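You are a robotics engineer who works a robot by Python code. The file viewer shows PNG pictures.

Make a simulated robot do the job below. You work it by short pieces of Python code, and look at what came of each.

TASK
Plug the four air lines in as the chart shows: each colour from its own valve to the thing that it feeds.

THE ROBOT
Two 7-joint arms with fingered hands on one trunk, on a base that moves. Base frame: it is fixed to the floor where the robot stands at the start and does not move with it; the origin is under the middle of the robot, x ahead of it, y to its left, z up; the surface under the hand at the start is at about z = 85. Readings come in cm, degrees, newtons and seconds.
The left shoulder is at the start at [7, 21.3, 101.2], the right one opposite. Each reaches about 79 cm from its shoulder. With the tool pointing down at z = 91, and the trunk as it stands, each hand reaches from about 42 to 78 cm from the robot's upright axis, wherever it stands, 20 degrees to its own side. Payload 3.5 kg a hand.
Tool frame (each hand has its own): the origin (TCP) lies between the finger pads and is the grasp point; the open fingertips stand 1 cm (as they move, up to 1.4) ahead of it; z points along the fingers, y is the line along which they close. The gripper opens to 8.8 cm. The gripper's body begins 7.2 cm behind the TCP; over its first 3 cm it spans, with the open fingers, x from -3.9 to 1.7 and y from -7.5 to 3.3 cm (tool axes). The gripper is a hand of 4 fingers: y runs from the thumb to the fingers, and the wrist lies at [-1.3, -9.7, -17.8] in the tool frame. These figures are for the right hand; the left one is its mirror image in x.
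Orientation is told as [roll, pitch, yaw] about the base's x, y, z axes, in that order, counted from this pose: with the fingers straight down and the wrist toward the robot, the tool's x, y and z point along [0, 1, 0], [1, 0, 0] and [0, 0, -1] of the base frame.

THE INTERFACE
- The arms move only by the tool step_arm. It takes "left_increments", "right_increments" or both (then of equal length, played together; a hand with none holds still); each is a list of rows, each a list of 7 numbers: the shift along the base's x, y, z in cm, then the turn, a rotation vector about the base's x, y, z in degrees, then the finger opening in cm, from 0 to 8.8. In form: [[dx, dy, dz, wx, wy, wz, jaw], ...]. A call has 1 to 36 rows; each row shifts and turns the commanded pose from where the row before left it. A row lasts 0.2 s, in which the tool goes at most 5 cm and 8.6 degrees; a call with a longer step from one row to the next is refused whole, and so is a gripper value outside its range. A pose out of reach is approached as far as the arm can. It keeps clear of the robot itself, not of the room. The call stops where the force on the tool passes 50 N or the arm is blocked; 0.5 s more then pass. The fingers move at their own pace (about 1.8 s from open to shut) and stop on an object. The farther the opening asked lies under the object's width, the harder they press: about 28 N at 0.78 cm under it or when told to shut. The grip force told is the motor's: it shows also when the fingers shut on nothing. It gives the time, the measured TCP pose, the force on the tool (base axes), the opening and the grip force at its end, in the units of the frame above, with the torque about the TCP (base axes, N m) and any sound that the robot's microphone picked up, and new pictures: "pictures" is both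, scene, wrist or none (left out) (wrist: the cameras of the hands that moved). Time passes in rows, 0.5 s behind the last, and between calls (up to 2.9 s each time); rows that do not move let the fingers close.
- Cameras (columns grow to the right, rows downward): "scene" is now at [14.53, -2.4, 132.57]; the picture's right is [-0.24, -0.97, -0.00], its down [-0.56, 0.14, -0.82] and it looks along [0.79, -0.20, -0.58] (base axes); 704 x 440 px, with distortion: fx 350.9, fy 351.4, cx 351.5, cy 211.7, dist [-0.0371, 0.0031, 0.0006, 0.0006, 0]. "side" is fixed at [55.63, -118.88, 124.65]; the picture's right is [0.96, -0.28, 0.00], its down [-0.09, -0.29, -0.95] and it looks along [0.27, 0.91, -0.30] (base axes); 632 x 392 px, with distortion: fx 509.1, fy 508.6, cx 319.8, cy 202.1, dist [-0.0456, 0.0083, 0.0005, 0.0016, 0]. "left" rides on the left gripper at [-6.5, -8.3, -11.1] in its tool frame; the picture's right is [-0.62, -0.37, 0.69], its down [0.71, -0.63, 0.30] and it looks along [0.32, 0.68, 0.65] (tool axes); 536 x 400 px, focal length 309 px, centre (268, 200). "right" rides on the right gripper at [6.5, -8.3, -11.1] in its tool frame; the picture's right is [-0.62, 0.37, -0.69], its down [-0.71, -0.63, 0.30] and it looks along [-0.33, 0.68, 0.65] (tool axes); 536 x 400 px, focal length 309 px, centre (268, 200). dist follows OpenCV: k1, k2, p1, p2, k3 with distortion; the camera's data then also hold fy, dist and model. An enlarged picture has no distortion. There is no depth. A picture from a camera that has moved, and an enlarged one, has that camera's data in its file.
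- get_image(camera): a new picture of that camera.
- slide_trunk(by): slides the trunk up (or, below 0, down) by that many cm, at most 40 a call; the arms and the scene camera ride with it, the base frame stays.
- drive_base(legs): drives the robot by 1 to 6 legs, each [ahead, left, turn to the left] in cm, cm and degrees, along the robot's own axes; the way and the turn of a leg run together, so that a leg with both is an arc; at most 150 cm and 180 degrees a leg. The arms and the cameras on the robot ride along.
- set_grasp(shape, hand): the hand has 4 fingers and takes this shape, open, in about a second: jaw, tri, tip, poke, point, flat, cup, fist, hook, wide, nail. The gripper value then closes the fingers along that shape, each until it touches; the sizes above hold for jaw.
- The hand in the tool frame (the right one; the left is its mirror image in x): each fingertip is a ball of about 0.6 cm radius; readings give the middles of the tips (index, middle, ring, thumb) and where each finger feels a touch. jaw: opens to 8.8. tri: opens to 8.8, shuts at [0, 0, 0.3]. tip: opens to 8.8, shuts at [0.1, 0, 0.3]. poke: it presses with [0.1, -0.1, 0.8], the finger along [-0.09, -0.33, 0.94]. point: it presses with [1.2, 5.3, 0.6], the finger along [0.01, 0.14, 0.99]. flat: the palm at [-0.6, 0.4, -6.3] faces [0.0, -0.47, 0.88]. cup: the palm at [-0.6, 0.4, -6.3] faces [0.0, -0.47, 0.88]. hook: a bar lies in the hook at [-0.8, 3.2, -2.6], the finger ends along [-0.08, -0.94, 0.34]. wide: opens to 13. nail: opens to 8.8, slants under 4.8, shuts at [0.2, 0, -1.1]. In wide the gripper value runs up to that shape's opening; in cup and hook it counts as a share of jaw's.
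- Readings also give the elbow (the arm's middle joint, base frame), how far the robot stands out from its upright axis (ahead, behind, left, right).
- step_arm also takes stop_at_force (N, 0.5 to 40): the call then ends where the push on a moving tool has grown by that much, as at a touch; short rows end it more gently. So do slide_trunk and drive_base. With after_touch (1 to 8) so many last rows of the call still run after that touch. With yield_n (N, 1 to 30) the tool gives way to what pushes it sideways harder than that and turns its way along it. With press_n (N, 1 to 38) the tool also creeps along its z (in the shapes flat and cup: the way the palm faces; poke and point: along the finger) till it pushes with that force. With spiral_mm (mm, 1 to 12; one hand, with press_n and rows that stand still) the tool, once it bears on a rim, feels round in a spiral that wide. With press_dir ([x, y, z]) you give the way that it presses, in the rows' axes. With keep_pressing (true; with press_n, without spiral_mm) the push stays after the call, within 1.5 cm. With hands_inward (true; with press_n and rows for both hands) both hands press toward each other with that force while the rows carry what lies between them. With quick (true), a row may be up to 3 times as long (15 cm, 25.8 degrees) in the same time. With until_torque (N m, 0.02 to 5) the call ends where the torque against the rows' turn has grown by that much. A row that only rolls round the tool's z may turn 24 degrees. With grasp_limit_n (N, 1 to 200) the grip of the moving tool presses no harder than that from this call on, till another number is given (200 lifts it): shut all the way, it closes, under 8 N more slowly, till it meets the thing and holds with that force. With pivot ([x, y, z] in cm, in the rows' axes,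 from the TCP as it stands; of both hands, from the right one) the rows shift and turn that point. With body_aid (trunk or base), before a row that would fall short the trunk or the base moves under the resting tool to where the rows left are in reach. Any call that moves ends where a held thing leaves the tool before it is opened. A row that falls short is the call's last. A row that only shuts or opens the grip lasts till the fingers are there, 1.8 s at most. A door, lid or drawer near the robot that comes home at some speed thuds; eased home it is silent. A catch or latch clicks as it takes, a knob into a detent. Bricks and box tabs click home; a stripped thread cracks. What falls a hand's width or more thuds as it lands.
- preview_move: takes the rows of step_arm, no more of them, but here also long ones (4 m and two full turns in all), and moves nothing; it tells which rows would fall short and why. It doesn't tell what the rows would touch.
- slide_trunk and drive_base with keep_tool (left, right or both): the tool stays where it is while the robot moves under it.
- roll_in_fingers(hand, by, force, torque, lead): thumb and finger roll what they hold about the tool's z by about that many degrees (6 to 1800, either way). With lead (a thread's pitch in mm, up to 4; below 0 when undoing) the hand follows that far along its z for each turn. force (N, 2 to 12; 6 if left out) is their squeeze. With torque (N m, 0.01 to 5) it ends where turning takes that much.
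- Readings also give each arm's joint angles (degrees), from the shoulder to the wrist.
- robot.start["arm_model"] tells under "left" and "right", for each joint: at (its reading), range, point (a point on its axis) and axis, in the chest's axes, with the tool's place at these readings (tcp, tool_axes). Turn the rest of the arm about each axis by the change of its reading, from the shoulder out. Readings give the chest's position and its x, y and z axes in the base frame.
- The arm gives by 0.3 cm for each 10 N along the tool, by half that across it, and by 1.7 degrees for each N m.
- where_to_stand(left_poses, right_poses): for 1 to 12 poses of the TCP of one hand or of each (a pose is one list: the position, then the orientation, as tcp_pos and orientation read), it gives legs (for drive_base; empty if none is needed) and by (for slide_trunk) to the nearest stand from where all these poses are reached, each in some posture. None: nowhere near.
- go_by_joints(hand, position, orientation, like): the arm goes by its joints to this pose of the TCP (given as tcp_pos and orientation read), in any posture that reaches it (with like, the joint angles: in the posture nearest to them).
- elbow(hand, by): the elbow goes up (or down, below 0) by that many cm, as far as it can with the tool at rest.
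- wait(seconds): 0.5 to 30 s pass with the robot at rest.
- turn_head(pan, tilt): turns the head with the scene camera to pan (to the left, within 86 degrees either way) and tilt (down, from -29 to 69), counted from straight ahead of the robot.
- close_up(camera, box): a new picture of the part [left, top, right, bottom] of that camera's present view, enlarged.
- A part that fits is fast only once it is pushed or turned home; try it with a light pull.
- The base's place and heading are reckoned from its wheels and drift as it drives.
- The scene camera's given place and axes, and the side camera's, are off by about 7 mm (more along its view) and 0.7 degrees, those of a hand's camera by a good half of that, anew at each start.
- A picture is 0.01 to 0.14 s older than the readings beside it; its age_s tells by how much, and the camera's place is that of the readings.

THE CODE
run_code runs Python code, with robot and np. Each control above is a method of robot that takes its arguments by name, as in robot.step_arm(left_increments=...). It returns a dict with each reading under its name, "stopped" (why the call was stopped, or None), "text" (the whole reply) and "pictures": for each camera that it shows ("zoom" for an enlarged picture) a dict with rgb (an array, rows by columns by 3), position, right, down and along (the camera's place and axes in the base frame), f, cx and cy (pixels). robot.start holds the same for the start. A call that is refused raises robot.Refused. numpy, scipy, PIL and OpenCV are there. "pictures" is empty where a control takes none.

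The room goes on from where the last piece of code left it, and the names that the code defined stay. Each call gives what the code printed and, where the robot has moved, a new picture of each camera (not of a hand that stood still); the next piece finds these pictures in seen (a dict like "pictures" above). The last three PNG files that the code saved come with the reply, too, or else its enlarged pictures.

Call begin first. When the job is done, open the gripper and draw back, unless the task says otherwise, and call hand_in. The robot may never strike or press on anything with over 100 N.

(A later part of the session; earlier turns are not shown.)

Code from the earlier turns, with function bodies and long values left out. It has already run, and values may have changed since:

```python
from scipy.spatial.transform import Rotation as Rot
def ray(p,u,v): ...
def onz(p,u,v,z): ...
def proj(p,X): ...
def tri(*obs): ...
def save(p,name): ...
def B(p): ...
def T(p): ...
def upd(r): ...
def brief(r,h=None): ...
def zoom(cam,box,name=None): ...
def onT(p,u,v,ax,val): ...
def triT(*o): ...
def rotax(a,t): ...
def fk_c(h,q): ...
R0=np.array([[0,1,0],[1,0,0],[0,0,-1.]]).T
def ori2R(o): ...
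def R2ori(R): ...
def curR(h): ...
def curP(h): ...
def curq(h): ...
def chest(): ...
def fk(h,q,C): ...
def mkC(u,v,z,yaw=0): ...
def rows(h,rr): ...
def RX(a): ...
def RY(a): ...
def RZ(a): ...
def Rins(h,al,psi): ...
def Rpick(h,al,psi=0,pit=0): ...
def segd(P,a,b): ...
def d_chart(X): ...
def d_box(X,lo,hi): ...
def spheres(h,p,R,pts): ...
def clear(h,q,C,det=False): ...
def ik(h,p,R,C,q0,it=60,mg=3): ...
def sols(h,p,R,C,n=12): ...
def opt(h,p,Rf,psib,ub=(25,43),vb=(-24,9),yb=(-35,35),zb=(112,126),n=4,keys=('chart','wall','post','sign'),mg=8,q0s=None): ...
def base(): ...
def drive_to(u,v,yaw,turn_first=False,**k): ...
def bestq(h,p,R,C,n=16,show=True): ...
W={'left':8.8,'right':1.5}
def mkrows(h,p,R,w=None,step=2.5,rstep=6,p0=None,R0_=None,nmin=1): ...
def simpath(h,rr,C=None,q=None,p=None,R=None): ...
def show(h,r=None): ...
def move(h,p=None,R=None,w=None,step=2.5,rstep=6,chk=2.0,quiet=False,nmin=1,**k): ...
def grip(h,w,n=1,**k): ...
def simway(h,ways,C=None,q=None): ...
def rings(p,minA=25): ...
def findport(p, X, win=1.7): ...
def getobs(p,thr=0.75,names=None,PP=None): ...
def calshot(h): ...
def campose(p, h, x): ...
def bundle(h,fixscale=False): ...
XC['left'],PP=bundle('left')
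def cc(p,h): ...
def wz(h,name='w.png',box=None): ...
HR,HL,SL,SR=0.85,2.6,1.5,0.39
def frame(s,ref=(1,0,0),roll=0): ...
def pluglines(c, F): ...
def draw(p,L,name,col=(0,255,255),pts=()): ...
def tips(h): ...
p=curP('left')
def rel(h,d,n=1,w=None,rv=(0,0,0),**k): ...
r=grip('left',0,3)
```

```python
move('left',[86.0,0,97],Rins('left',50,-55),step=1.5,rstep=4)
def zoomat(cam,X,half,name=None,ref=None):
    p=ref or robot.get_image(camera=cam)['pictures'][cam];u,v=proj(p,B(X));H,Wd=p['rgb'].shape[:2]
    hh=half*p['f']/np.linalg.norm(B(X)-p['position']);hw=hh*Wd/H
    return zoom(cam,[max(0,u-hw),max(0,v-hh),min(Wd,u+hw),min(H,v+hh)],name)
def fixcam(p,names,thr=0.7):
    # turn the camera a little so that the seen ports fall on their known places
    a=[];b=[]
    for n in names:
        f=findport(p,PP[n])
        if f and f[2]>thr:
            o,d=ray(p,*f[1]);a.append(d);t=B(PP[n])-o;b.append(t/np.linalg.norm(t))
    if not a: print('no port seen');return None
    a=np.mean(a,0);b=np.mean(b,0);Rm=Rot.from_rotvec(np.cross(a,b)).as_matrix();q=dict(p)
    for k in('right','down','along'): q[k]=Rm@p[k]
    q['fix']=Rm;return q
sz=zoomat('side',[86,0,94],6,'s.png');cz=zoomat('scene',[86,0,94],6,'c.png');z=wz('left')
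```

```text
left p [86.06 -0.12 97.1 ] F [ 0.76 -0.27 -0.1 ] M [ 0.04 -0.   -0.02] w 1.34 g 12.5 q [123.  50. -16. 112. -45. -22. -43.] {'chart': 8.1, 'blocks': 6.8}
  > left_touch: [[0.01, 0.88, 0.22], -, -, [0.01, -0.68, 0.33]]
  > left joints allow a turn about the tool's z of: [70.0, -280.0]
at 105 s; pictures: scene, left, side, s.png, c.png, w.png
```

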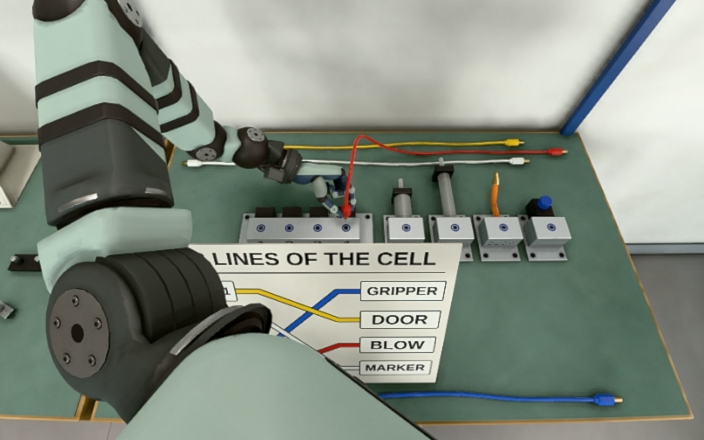

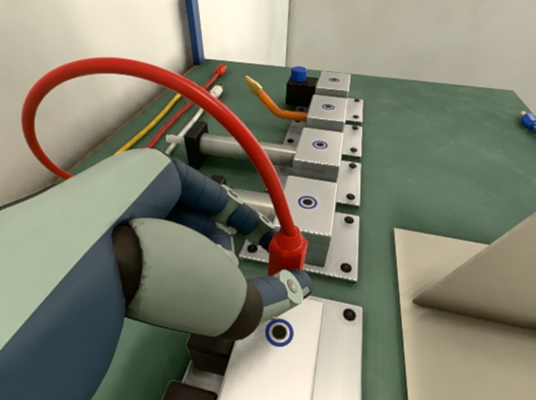

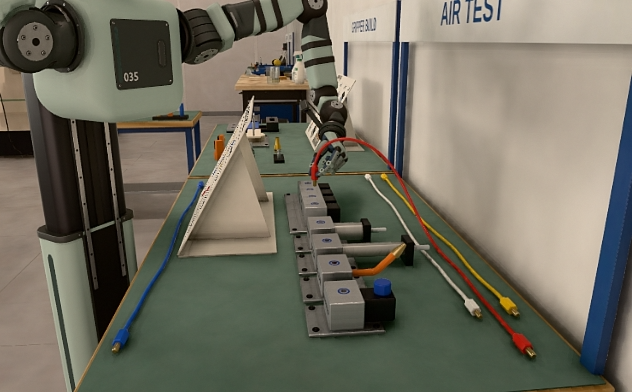

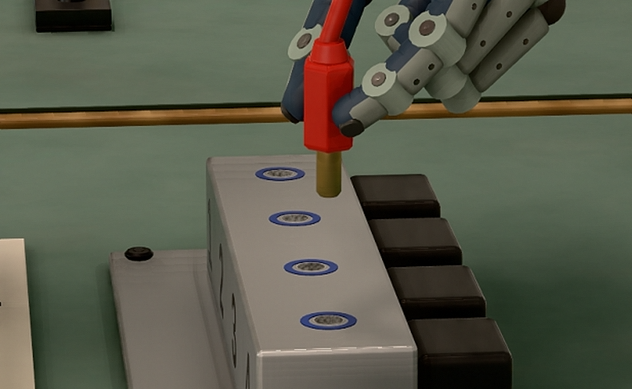

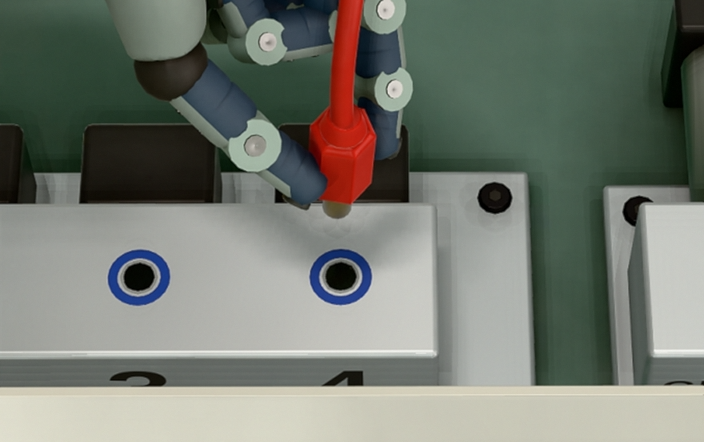

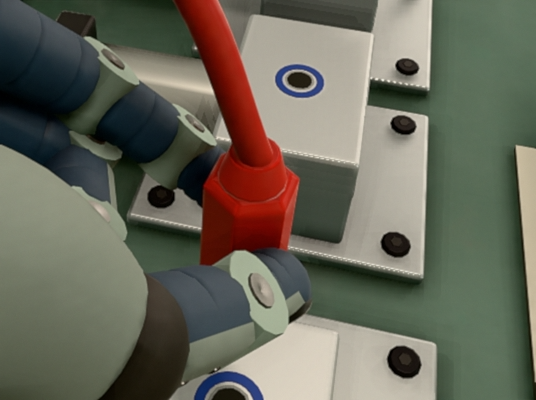

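```python
def measure(h,A,a_tip,a_top,Bp,b_tip,b_top):
    t,e1=triT((A,*a_tip),(Bp,*b_tip));u,e2=triT((A,*a_top),(Bp,*b_top));s=(t-u)/np.linalg.norm(t-u)
    print('tip',t,e1,'top',u,e2,'len',np.linalg.norm(t-u).round(2),'lean of top toward u,v (deg)',np.degrees(np.arcsin(-s[:2])))
    R=curR(h);print('in tool: tip',R.T@(t-curP(h)),'dir',R.T@s);return R.T@(t-curP(h)),R.T@s
S_=fixcam(sz,['V4']);C_=fixcam(cz,['V4','V3'])
tipT,sT=measure('left',S_,(329,193),(330,42),C_,(337,207),(343,117))
c=curP('left')+curR('left')@(tipT-SL*sT);F=frame(curR('left')@sT,curR('left')[:,0])
draw(S_,pluglines(c,F),'o1.png');draw(C_,pluglines(c,F),'o2.png');draw(z,pluglines(c,F),'o3.png');
```

```text
tip [85.95 -0.07 94.18] [0.0, 0.0] top [85.97 -0.27 98.98] [0.01, 0.01] len 4.8 lean of top toward u,v (deg) [ 0.24 -2.44]
in tool: tip [ 2.18 -0.11  1.94] dir [ 0.77 -0.04  0.63]
at 105 s; pictures: o1.png, o2.png, o3.png
```

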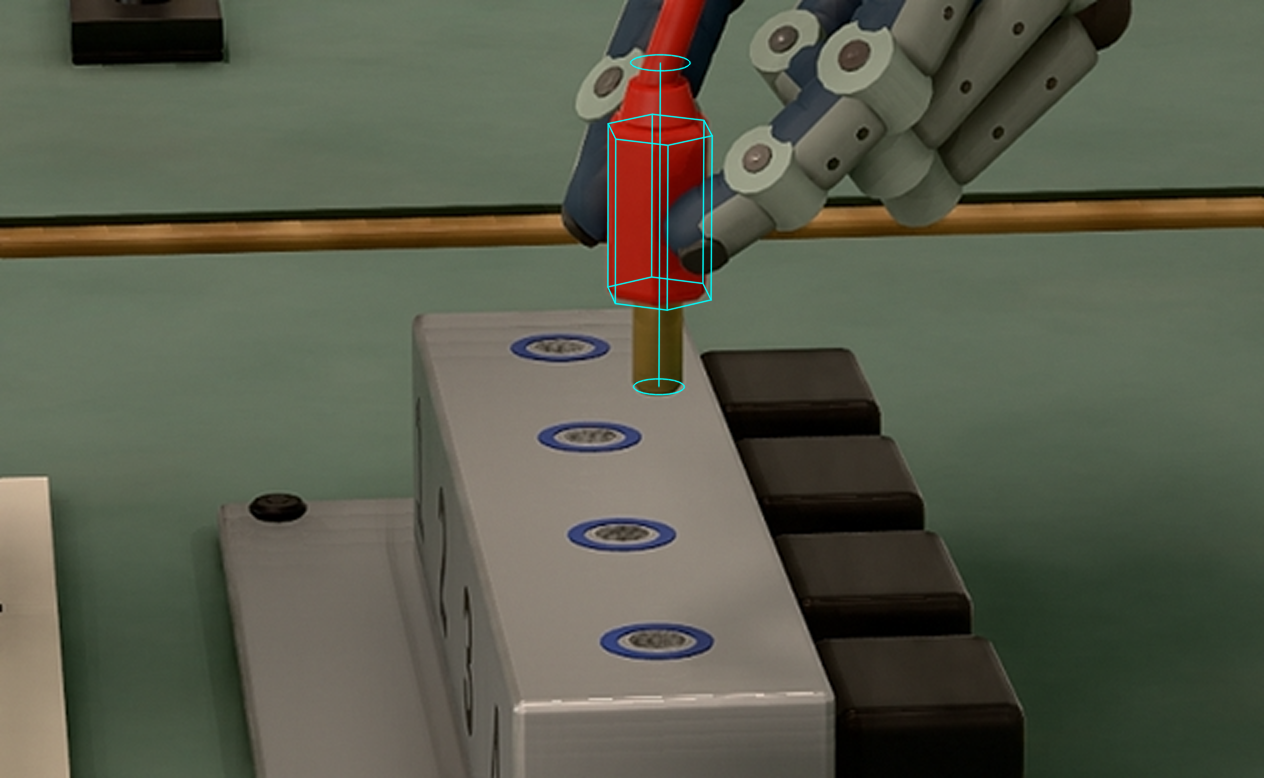

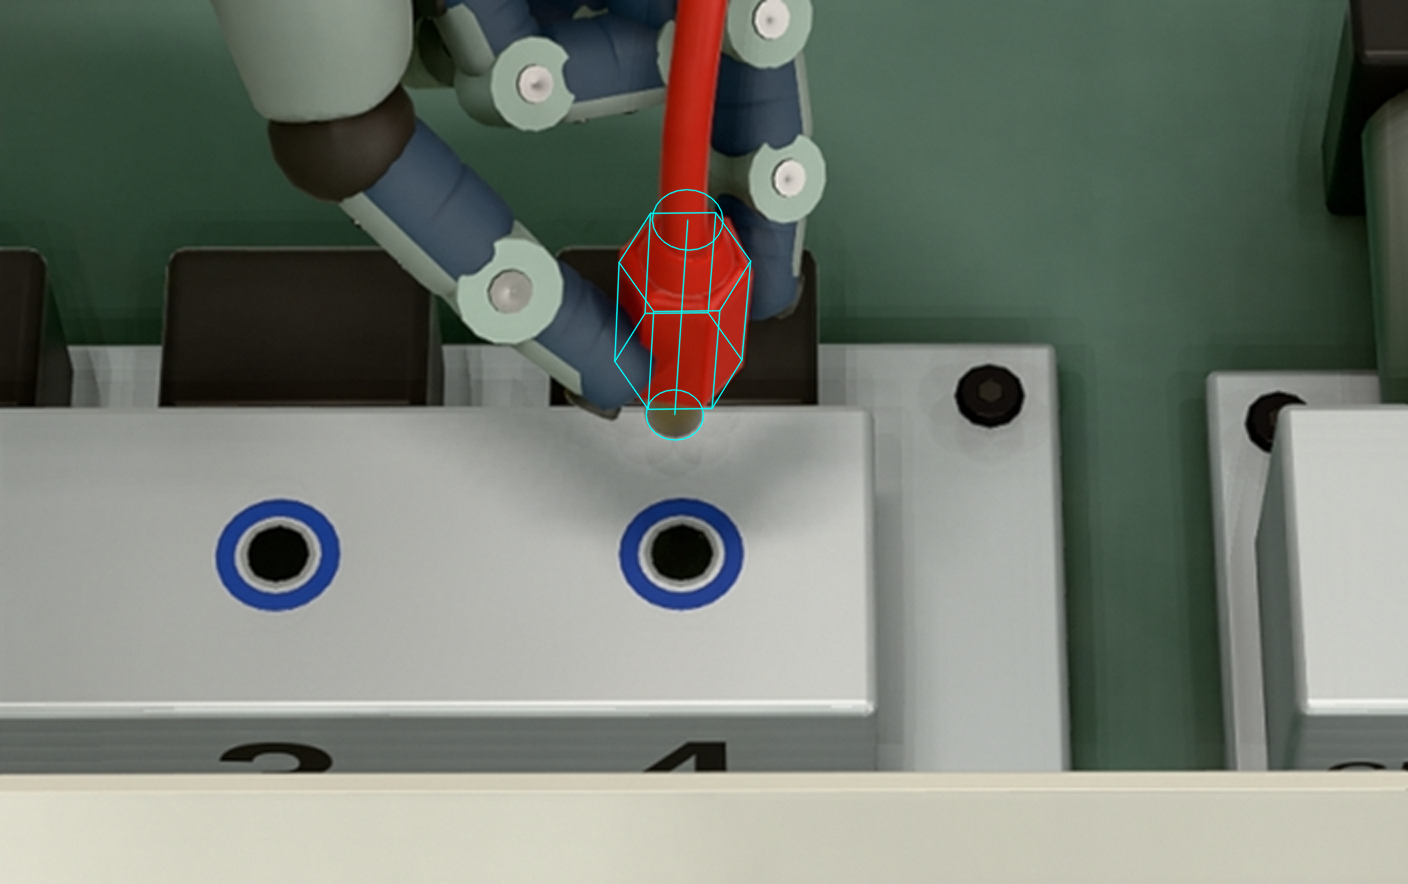

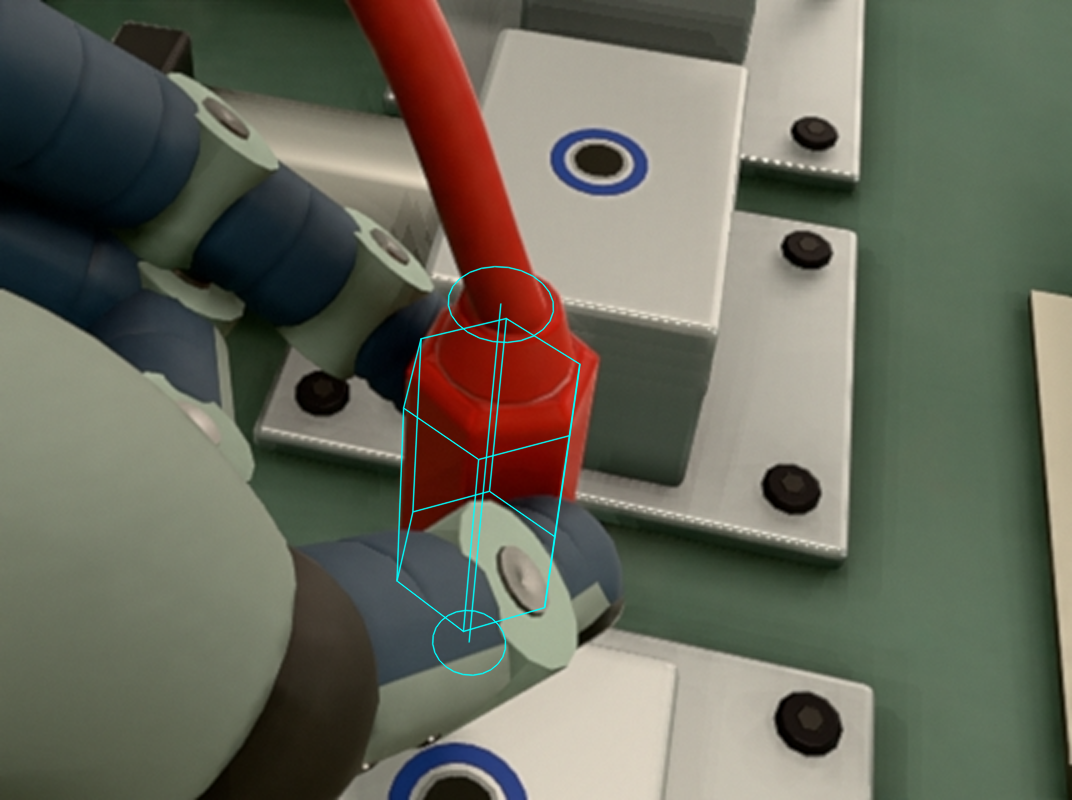

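```python
def upright(h,sT):
    R=curR(h);s=R@sT;s/=np.linalg.norm(s);ax=np.cross(s,[0,0,-1.]);n=np.linalg.norm(ax)
    return Rot.from_rotvec(ax/n*np.arcsin(n)).as_matrix()@R if n>1e-6 else R
def tipto(h,X,tipT,R=None,**k):
    R=curR(h) if R is None else R
    k.setdefault('step',0.8);k.setdefault('rstep',2)
    return move(h,np.array(X)-R@tipT,R,**k)
Rg=upright('left',sT)
tipto('left',PP['V4']+[0,0,0.6],tipT,Rg)
print(curP('left')+curR('left')@tipT)
sz=zoomat('side',PP['V4']+[0,0,2.5],4.2,'s.png');cz=zoomat('scene',PP['V4']+[0,0,2],4.2,'c.png')
```

```text
left p [85.82 -0.05 93.55] F [ 0.12 -0.08 -0.6 ] M [ 0.01 -0.01  0.  ] w 1.34 g 12.3 q [111.  53.  -8. 106. -48. -23. -45.] {'chart': 7.3, 'table': 8.4, 'blocks': 3.1}
  > left_touch: [[-0.05, 0.85, 0.17], -, -, [0.06, -0.71, 0.33]]
  > left joints allow a turn about the tool's z of: [60.0, -280.0]
[85.7  -0.12 90.63]
at 107 s; pictures: scene, left, side, s.png, c.png
```

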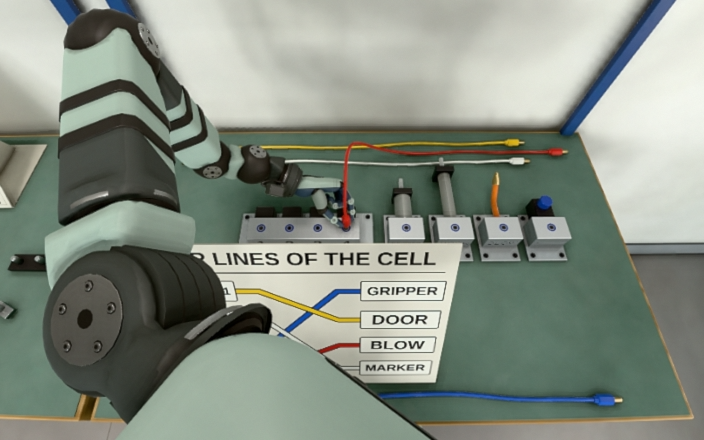

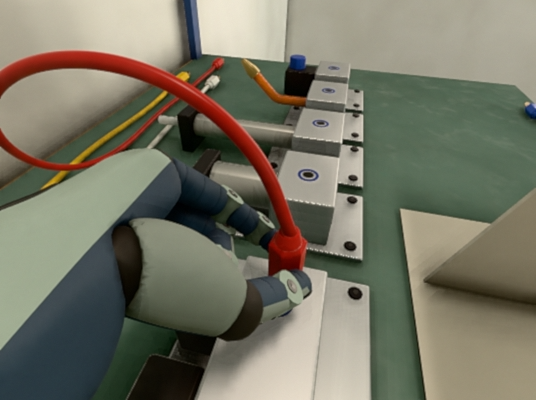

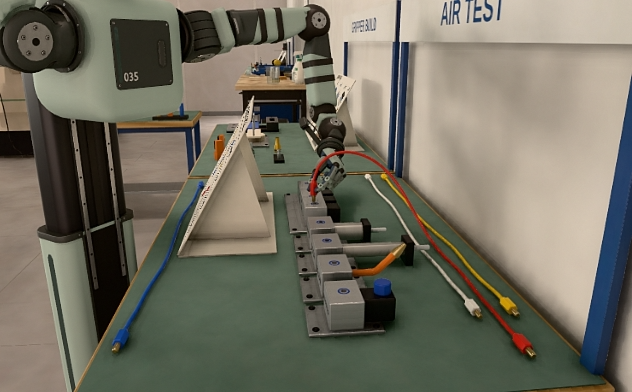

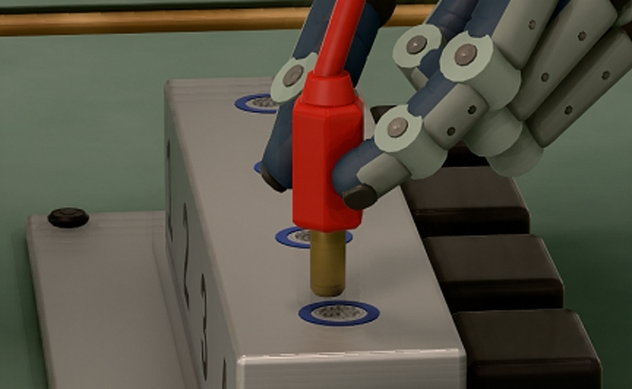

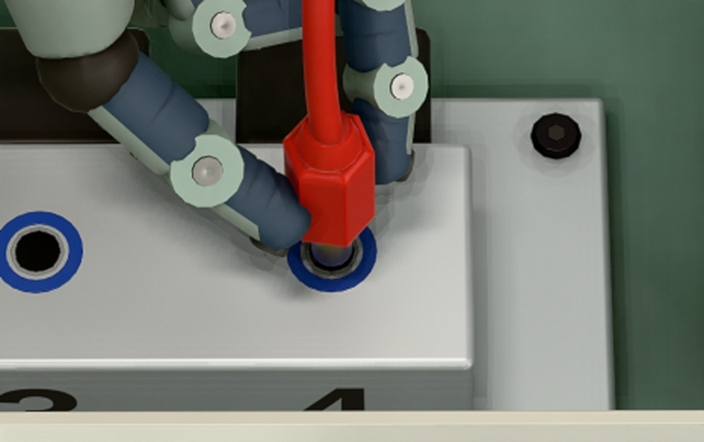

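```python
def tipnow(h,tipT): return curP(h)+curR(h)@tipT
rel('left',[0.22,0,-0.2]);print(tipnow('left',tipT))
sz=zoomat('side',PP['V4']+[0,0,2.5],4.2,'s0.png')
rel('left',[0,0,-1.9],n=12,stop_at_force=8);print(tipnow('left',tipT))
sz=zoomat('side',PP['V4']+[0,0,2.5],4.2,'s.png');cz=zoomat('scene',PP['V4']+[0,0,2],4.2,'c.png')
```

```text
left p [86.13  0.04 93.31] F [-0.26 -0.25 -1.  ] M [-0.02  0.01  0.01] w 1.34 g 13.0 q [110.  54.  -7. 104. -48. -23. -45.] {'chart': 7.6, 'table': 8.2, 'blocks': 2.9}
  > left_touch: [[0.02, 0.83, 0.23], -, -, [-0.11, -0.77, 0.31]]
  > left joints allow a turn about the tool's z of: [60.0, -280.0]
[86.01 -0.03 90.39]
left p [86.25 -0.04 91.93] F [-0.17  0.99  1.9 ] M [-0.04 -0.02  0.03] w 1.1 g 27.8 q [105.  53.  -4. 102. -49. -23. -45.] {'chart': 7.4, 'table': 6.9, 'blocks': 1.6}
  STOPPED stopped in row 12 (left hand): the force on the tool changed by as much as was asked; the commanded pose now lies on the row's line, as far along as the tool got
  > left_touch: [[-0.12, 0.92, 0.21], -, -, [-0.14, -0.62, 0.16]]
  > left joints allow a turn about the tool's z of: [60.0, -290.0]
  > stopped in row 12 (left hand): the force on the tool changed by as much as was asked; the commanded pose now lies on the row's line, as far along as the tool got
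[86.14 -0.11 89.01]
at 110 s; pictures: scene, left, side, s0.png, s.png, c.png
```

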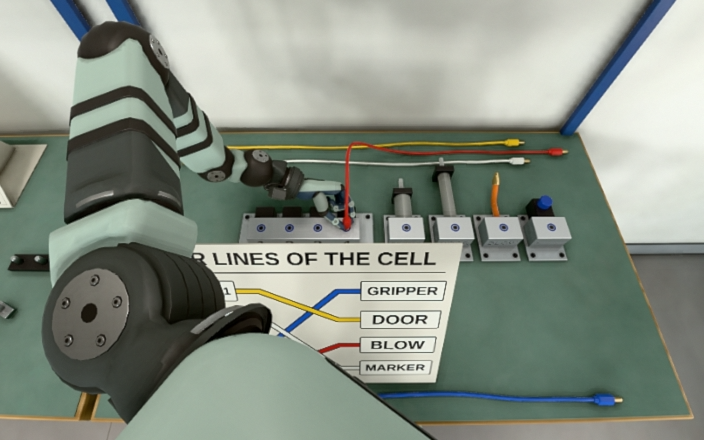

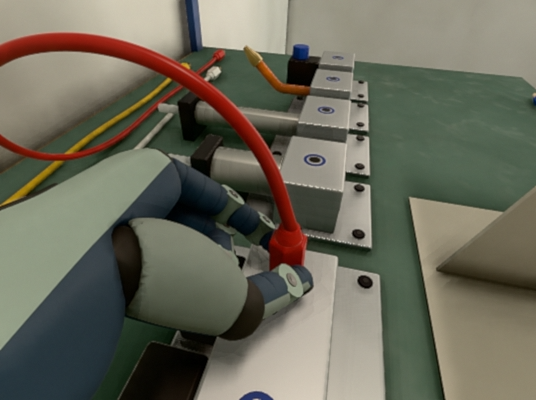

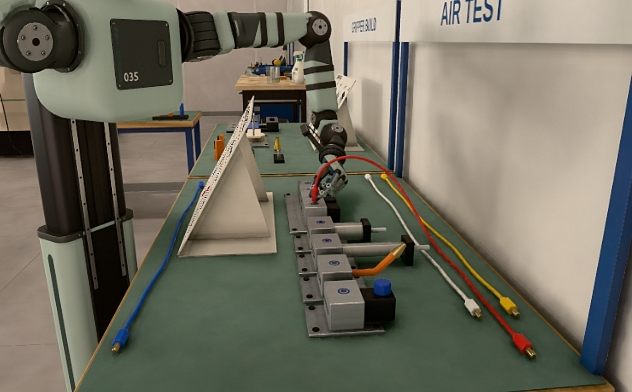

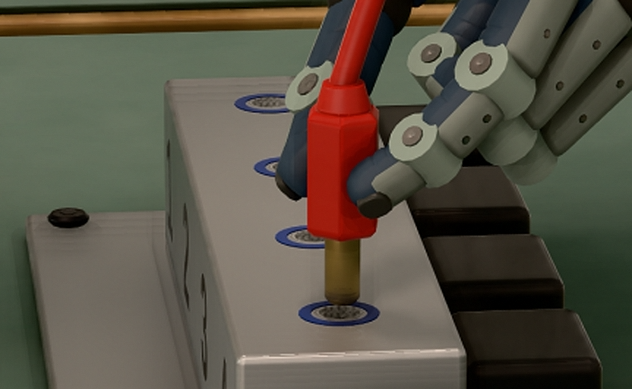

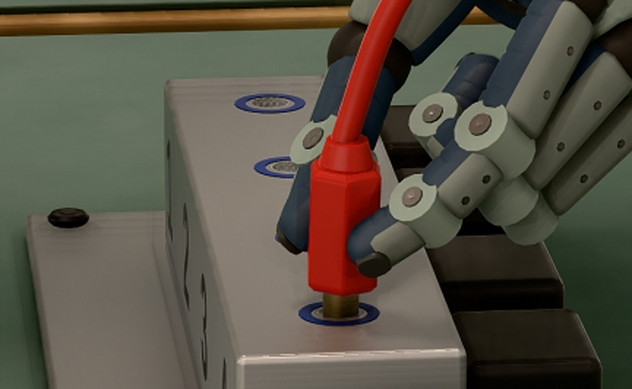

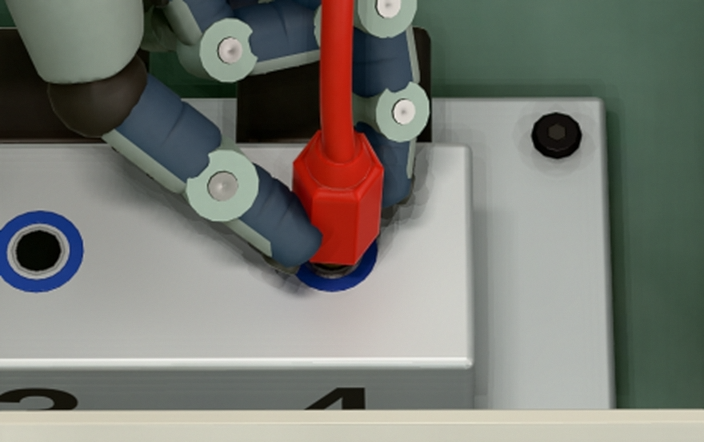

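```python
rel('left',[-0.12,0.06,0])
r=rel('left',[0,0,-1.0],n=10,stop_at_force=22);print(tipnow('left',tipT))
sz=zoomat('side',PP['V4']+[0,0,2.5],4.2,'s.png');cz=zoomat('scene',PP['V4']+[0,0,2],4.2,'c.png')
```

```text
left p [85.97  0.01 91.86] F [1.62 0.59 3.8 ] M [0.02 0.   0.02] w 1.09 g 27.9 q [106.  54.  -4. 102. -49. -22. -45.] {'chart': 7.2, 'table': 6.8, 'blocks': 1.5}
  > left_touch: [[0.03, 0.92, 0.16], -, -, [-0.05, -0.61, 0.16]]
  > left joints allow a turn about the tool's z of: [60.0, -290.0]
left p [86.18  0.08 91.3 ] F [1.3  1.85 9.9 ] M [-0.02  0.02 -0.02] w 1.09 g 28.0 q [103.  54.  -2. 100. -50. -23. -45.] {'chart': 7.2, 'table': 6.1, 'blocks': 0.8}
  > left_touch: [[-0.14, 0.84, 0.18], -, -, [-0.15, -0.68, 0.22]]
  > left joints allow a turn about the tool's z of: [50.0, -290.0]
  > heard: snap
[86.07 -0.01 88.38]
at 113 s; pictures: scene, left, side, s.png, c.png
```

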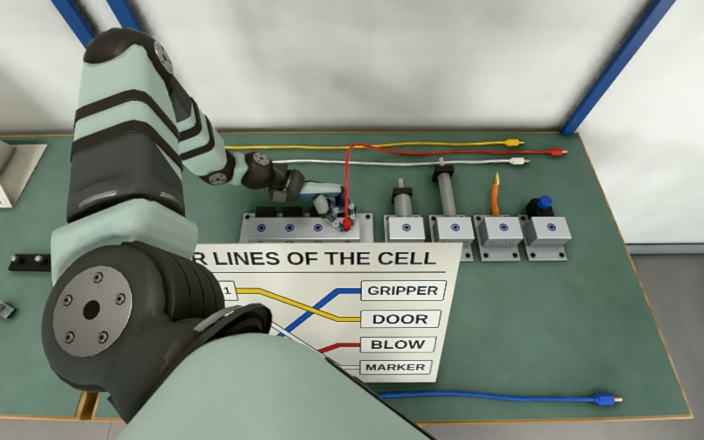

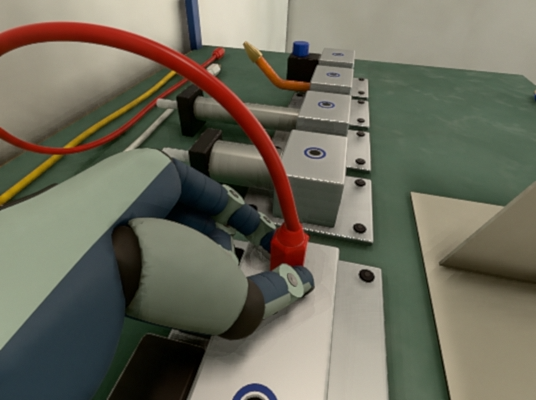

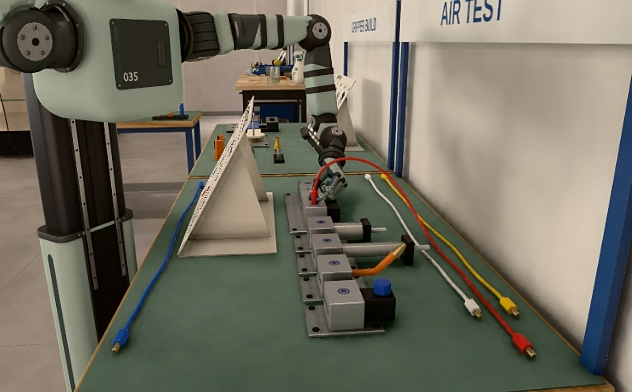

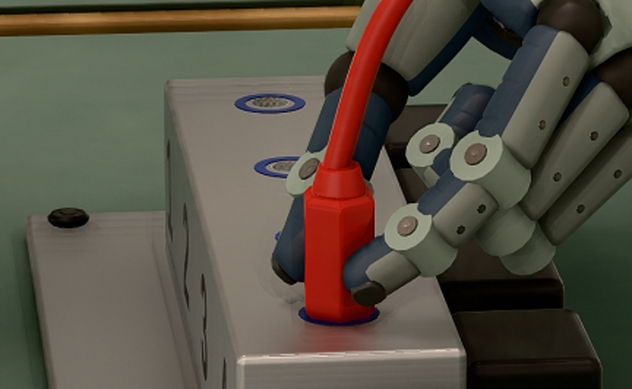

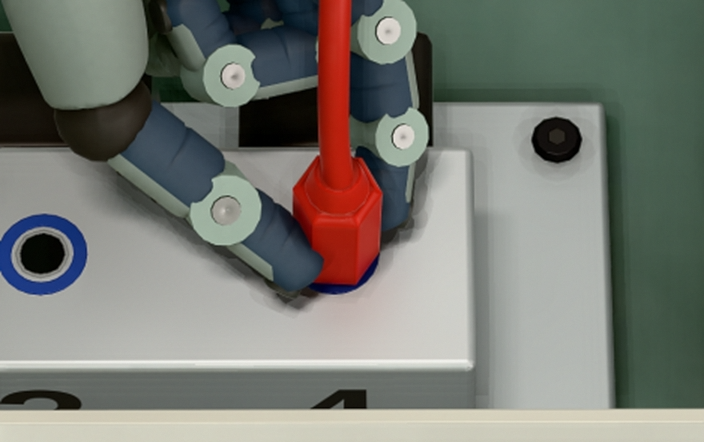

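```python
rel('left',[0,0,0.35],n=2)
r=rel('left',[0,0,0.6],n=8,stop_at_force=4)
r=robot.wait(seconds=0.6);upd(r);show('left',r)
sz=zoomat('side',PP['V4']+[0,0,2.5],4.2,'s.png')
```

```text
left p [86.05 -0.08 91.29] F [0.18 1.86 4.8 ] M [-0.01  0.04  0.06] w 1.09 g 27.8 q [103.  53.  -3. 101. -49. -22. -45.] {'chart': 7.2, 'table': 6.2, 'blocks': 0.9}
  > left_touch: [[-0.1, 0.8, 0.25], -, -, [-0.08, -0.66, 0.23]]
  > left joints allow a turn about the tool's z of: [50.0, -290.0]
left p [85.96 -0.03 91.52] F [-1.22  0.6  -1.9 ] M [0.03 0.07 0.01] w 1.1 g 28.4 q [104.  53.  -4. 102. -49. -22. -45.] {'chart': 7.3, 'table': 6.4, 'blocks': 1.1}
  STOPPED stopped in row 8 (left hand): the force on the tool changed by as much as was asked; the commanded pose now lies on the row's line, as far along as the tool got
  > left_touch: [[-0.02, 0.83, 0.17], -, -, [0.13, -0.78, 0.22]]
  > left joints allow a turn about the tool's z of: [50.0, -290.0]
  > stopped in row 8 (left hand): the force on the tool changed by as much as was asked; the commanded pose now lies on the row's line, as far along as the tool got
left p [86.   -0.02 91.51] F [-1.96  0.77 -1.7 ] M [0.04 0.06 0.03] w 1.1 g 27.9 q [104.  53.  -3. 102. -49. -22. -45.] {'chart': 7.4, 'table': 6.3, 'blocks': 1.0}
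  > left_mean force: [-1.38, 0.9, -2.1]
  > left_touch: [[-0.02, 0.86, 0.23], -, -, [0.17, -0.63, 0.13]]
  > right_mean force: [-0.12, 0.29, -0.28]
at 117 s; pictures: scene, side, s.png
```

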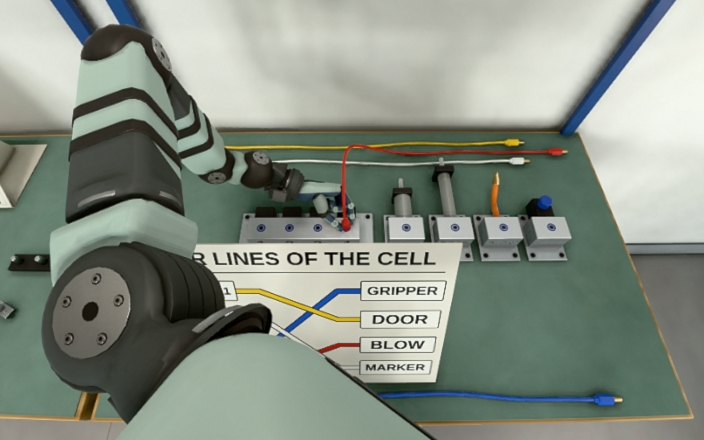

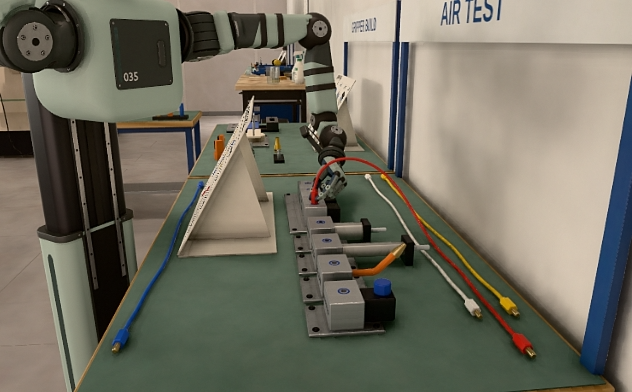

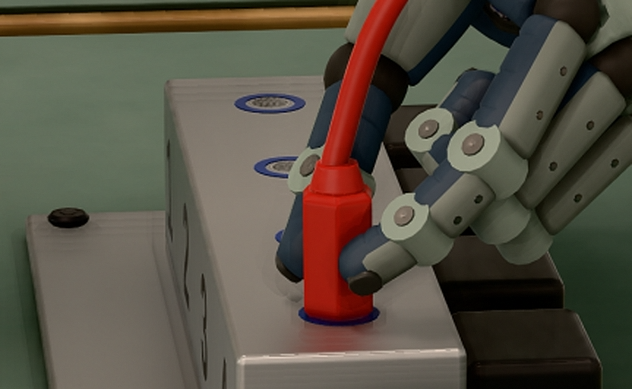

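```python
r=rel('left',[0,0,0.25],n=3,stop_at_force=5)
sz=zoomat('side',PP['V4']+[0,0,2.5],4.2,'s.png')
rel('left',[0,0,-0.3],n=2)
r=grip('left',3.2,3)
R=curR('left')
rel('left',-3.5*R[:,2],n=4)
rel('left',[1,9,2],n=5)
```

```text
left p [85.98 -0.02 91.51] F [ 1.17 -0.3  -2.1 ] M [0.03 0.04 0.  ] w 1.09 g 27.8 q [104.  53.  -4. 102. -49. -22. -45.] {'chart': 7.3, 'table': 6.3, 'blocks': 1.0}
  STOPPED stopped in row 3 (left hand): the force on the tool changed by as much as was asked; the commanded pose now lies on the row's line, as far along as the tool got
  > left_touch: [[0.03, 0.79, 0.23], -, -, [0.06, -0.72, 0.15]]
  > left joints allow a turn about the tool's z of: [50.0, -290.0]
  > stopped in row 3 (left hand): the force on the tool changed by as much as was asked; the commanded pose now lies on the row's line, as far along as the tool got
left p [86.1   0.14 91.46] F [ 1.94 -0.07  1.7 ] M [-0.01  0.02 -0.01] w 1.13 g 21.2 q [104.  53.  -3. 101. -49. -22. -45.] {'chart': 7.4, 'table': 6.2, 'blocks': 0.9}
  > left_touch: [[-0.07, 0.81, 0.21], -, -, [-0.14, -0.75, 0.27]]
  > left joints allow a turn about the tool's z of: [50.0, -290.0]
left p [88.27  1.58 93.41] F [-0.39 -0.68 -0.2 ] M [0.01 0.   0.01] w 3.38 g 0.1 q [110.  55.  -7.  99. -49. -27. -42.] {'chart': 8.8, 'table': 8.3, 'blocks': 3.0}
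  > left joints allow a turn about the tool's z of: [50.0, -290.0]
left p [89.28 10.9  95.47] F [ 0.04 -0.81  0.4 ] M [ 0.01  0.01 -0.05] w 3.38 g 0.0 q [122.  63. -24.  94. -55. -41. -41.] {'chart': 9.4, 'table': 10.3, 'blocks': 5.0}
  > left joints allow a turn about the tool's z of: [30.0, -310.0]
at 123 s; pictures: scene, left, side, s.png
```

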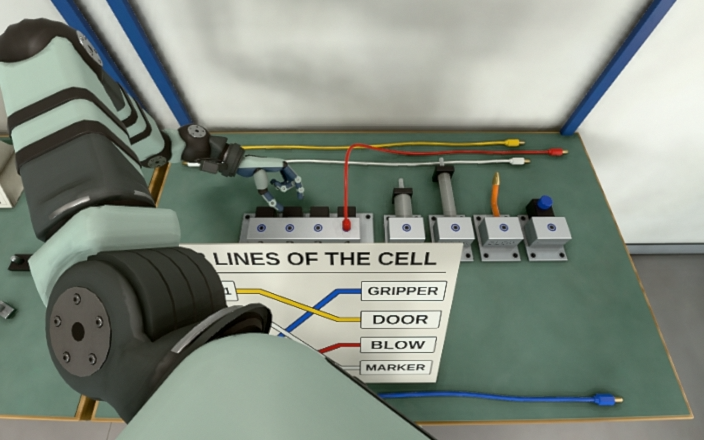

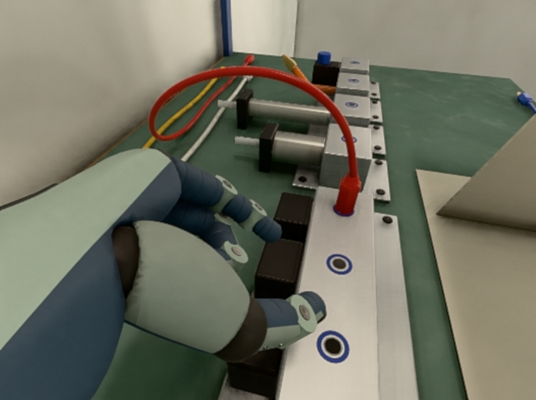

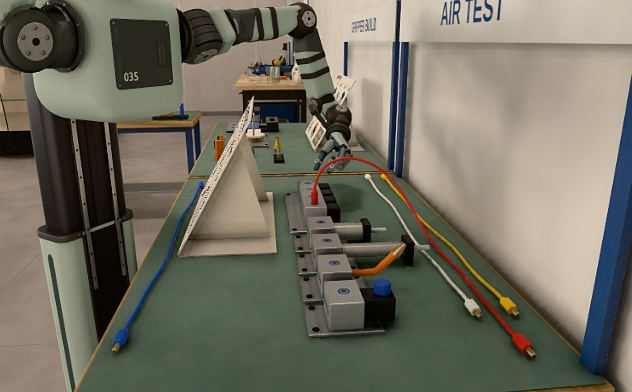

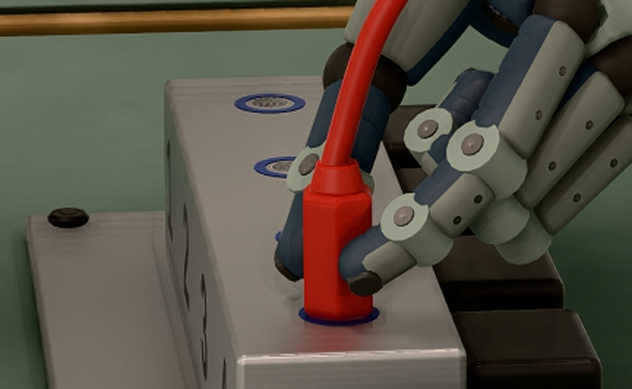

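```python
def b1(h,p,R,C,n=10):
    s=sols(h,p,R,C,n)
    return (s[0][1].round(0),{k:v for k,v in s[0][2].items() if k in('chart','wall')}) if s else None
for C_,nm in [(mkC(42,-6,126,0),'0'),(mkC(42,-4,126,-12),'-12'),(mkC(42,-2,126,-22),'-22'),(mkC(42,-12,126,15),'15'),(mkC(42,-16,126,30),'30')]:
    print(nm)
    print('  V3',b1('left',[86,5.7,91.3],Rins('left',50,-55),C_))
    print('  G',b1('right',[86,-12.5,91.3],Rins('right',50,55),C_))
    print('  lay R',b1('right',[100,-44,86],Rpick('right',50),C_))
C_=mkC(8,-6,126,0)
print(b1('left',[56.9,34,86],Rpick('left',50),C_),b1('right',[54.8,-46,86],Rpick('right',50),C_))
for z_ in(100,115,130):
    print(z_,b1('left',[58,32,z_],Rpick('left',50),C_),b1('left',[58,32,z_],RX(15)@R0,C_),b1('left',[58,32,z_],R0,C_))
```

```text
0
  V3 (array([ 87.,  15.,  -4.,  57., -76., -33.,  -9.]), {'chart': (2.6, 6), 'wall': (19.2, 11)})
  G (array([ 73.,  36.,  76.,  74.,  30., -44., -77.]), {'chart': (9.2, 19), 'wall': (19.2, 11)})
  lay R (array([ 95.,  -4., -11.,  77.,  26.,  19.,  -7.]), {'chart': (9.7, 6), 'wall': (12.0, 20)})
-12
  V3 (array([ 96.,  35.,   4.,  82., -54., -36., -33.]), {'chart': (5.9, 7), 'wall': (19.2, 11)})
  G (array([ 83.,  13.,  41.,  58., -19., -56., -42.]), {'chart': (9.2, 19), 'wall': (19.2, 11)})
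  lay R (array([ 82.,  17.,  52.,  58.,  37.,  37., -71.]), {'chart': (15.1, 7), 'wall': (12.0, 20)})
-22
  V3 (array([102.,  48.,   1.,  92., -46., -35., -42.]), {'chart': (7.5, 15), 'wall': (19.2, 11)})
  G (array([ 76.,  -1.,  46.,  38., -11., -70., -47.]), {'chart': (9.2, 19), 'wall': (19.3, 11)})
  lay R (array([ 74.,   4.,  63.,  36.,  30.,  32., -93.]), {'chart': (12.4, 6), 'wall': (12.0, 20)})
15
  V3 (array([  76.,    9.,   63.,   32.,   49.,  -75., -102.]), {'chart': (-1.9, 6), 'wall': (19.2, 11)})
  G (array([ 80.,  51.,  59.,  91.,   6., -34., -61.]), {'chart': (9.2, 19), 'wall': (19.2, 11)})
  lay R (array([ 70.,  56.,  76.,  88.,  54.,  62., -61.]), {'chart': (18.4, 15), 'wall': (12.0, 20)})
30
  V3 None
  G (array([ 98.,  57.,  21., 101., -25., -25., -49.]), {'chart': (9.2, 19), 'wall': (19.2, 11)})
  lay R (array([ 82.,  65.,  54.,  98.,  65.,  59., -32.]), {'chart': (17.7, 1), 'wall': (12.0, 20)})
(array([ 99.,  26.,  18.,  98.,  42.,  48., -28.]), {'chart': (2.2, 18), 'wall': (55.1, 20)}) (array([  46.,   63.,  100.,  104.,   19.,   71., -107.]), {'chart': (19.2, 15), 'wall': (57.2, 18)})
100 (array([121.,  34.,  28., 113.,  62.,  40., -30.]), {'chart': (5.3, 20), 'wall': (54.0, 20)}) (array([ 92.,  71.,  83., 110.,  61.,  34., -63.]), {'chart': (6.2, 20), 'wall': (54.0, 20)}) (array([116.,  -4., -53., 105., -56.,  20.,  -9.]), {'chart': (6.7, 20), 'wall': (54.0, 20)})
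115 (array([148., -20., -25., 120.,   1.,   9., -15.]), {'chart': (12.0, 20), 'wall': (54.0, 20)}) (array([135., -20., -60., 112., -50.,   4.,  -8.]), {'chart': (12.6, 20), 'wall': (54.0, 18)}) (array([106.,  72., 100., 102.,  81.,   8., -61.]), {'chart': (12.9, 20), 'wall': (54.0, 20)})
130 (array([167., -18., -26., 109.,  -0., -17., -27.]), {'chart': (22.4, 20), 'wall': (54.0, 18)}) (array([161., -11., -45.,  99., -35., -27., -10.]), {'chart': (23.1, 20), 'wall': (54.0, 20)}) (array([154.,  54.,  55.,  85.,  79., -16., -63.]), {'chart': (23.3, 20), 'wall': (54.0, 20)})
at 123 s; pictures: none, as the robot has not moved
```

```python
move('left',[95,16,104],RZ(-40)@RX(-20)@R0)
move('left',[93,10,120],RZ(-35)@R0)
PORT={k:v[1] for k,v in PP.items()}
poses=[([74,-45,122],RZ(-25)@R0),([82,-42,104],RZ(-10)@R0),([84,-45,101],RZ(10)@RX(25)@R0),([84,-42,100],Rins('right',50,25)),([83,-46,101],Rins('right',40,45)),([86,-38,101],Rins('right',55,0)),([80,-45,104],RZ(-20)@RX(-10)@R0)]
simway('right',poses)
```

```text
left p [ 94.98  15.79 103.82] F [ 0.53 -0.11 -0.5 ] M [ 0.01 -0.02 -0.01] w 3.41 g 0.0 q [149.  34. -58. 117. -54. -13. -46.] {'chart': 11.3}
  > left joints allow a turn about the tool's z of: [160.0, -270.0]
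left p [ 92.84   9.91 120.33] F [ 0.08  0.12 -0.6 ] M [0.03 0.02 0.01] w 3.41 g 0.0 q [159. -14. -68. 132. -60. -14. -26.] {}
  > left joints allow a turn about the tool's z of: [110.0, 0.0]
[ 74. -45. 122.] e 0 [146.  39.  51. 104.  56. -11. -35.] {}
[ 82. -42. 104.] e 0 [118.  30.  48.  96.  32.   3. -48.] {}
[ 84. -45. 101.] e 0 [ 98.  27.  50.  54.  15. -48. -64.] {}
[ 84. -42. 100.] e 3.1 [ 77.   8.  57.   6.  -0. -95. -50.] {'blocks': (10.3, 21)}
[ 83. -46. 101.] e 5.9 [  81.    8.   46.    6.   -0. -102.  -68.] {'blocks': (10.9, 21)}
[ 86. -38. 101.] e 5.1 [ 80.   6.  85.   5.  63. -66. -94.] {'blocks': (10.2, 21)}
[ 80. -45. 104.] e 7.3 [  95.   -2.   97.    5.   81.    9. -102.] {'blocks': (10.8, 21)}
at 127 s; pictures: scene, left, side
```

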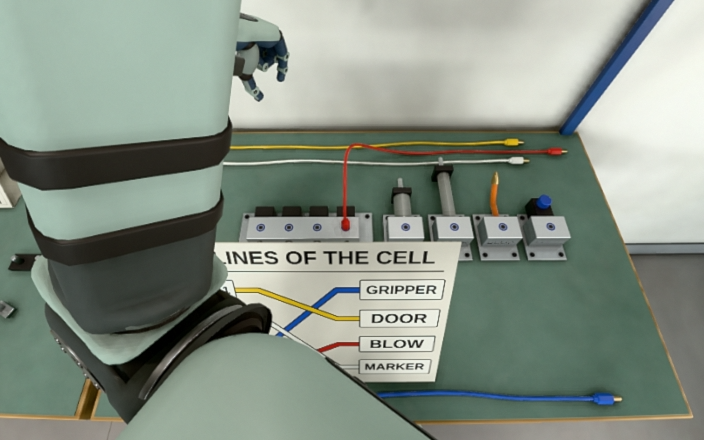

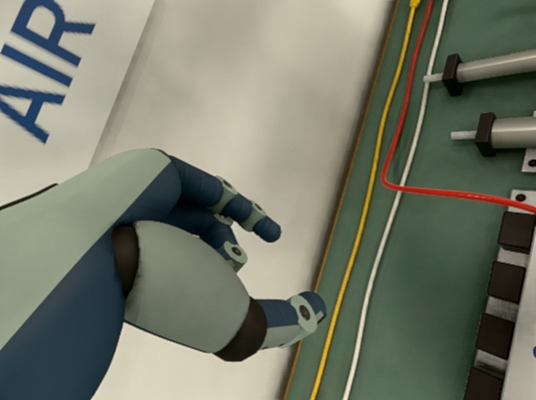

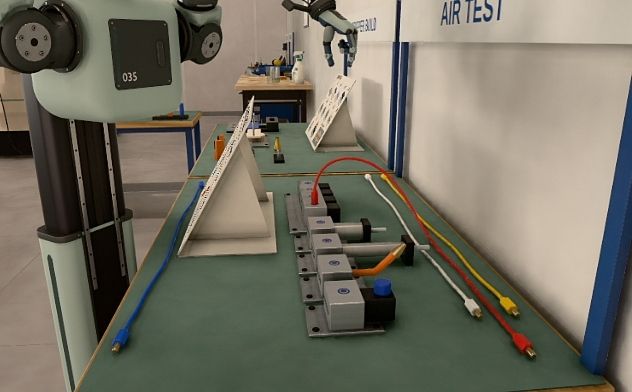

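```python
r=drive_to(40,-7,0,turn_first=True)
r=robot.turn_head(pan=-10,tilt=58);upd(r)
poses=[([84,-40,122],RZ(0)@R0),([88,-38,104],RZ(10)@R0),([88,-42,100],RZ(30)@RX(25)@R0),([88,-42,100],Rins('right',50,50)),([86,-44,101],RZ(75)@RX(25)@R0),([88,-36,101],Rins('right',55,20)),([90,-44,101],RZ(45)@RX(-15)@R0),([90,-38,104],RZ(-10)@RX(10)@R0)]
simway('right',poses)
```

```text
drive None [40.42 -7.03  0.1 ]
[ 84. -40. 122.] e 0.1 [166.  67.  45. 120.  76.  -8. -41.] {}
[ 88. -38. 104.] e 0 [137.  69.  35. 120.  44.  12. -57.] {}
[ 88. -42. 100.] e 0 [121.  70.  34.  87.  25. -38. -79.] {'blocks': (11.1, 21)}
[ 88. -42. 100.] e 0 [ 90.  48.  44.  42.  12. -92. -74.] {'blocks': (9.5, 21)}
[ 86. -44. 101.] e 0 [115.  46.  13.  64.  -1. -79. -95.] {'blocks': (10.0, 21)}
[ 88. -36. 101.] e 0 [ 97.  72.  51.  84.   5. -49. -49.] {'blocks': (10.2, 21)}
[ 90. -44. 101.] e 0 [ 133.   75.   32.  105.   32.   -4. -110.] {'blocks': (10.6, 21)}
[ 90. -38. 104.] e 0 [132.  68.  40. 117.  45.  17. -35.] {}
at 135 s; pictures: scene, right, left, side
```

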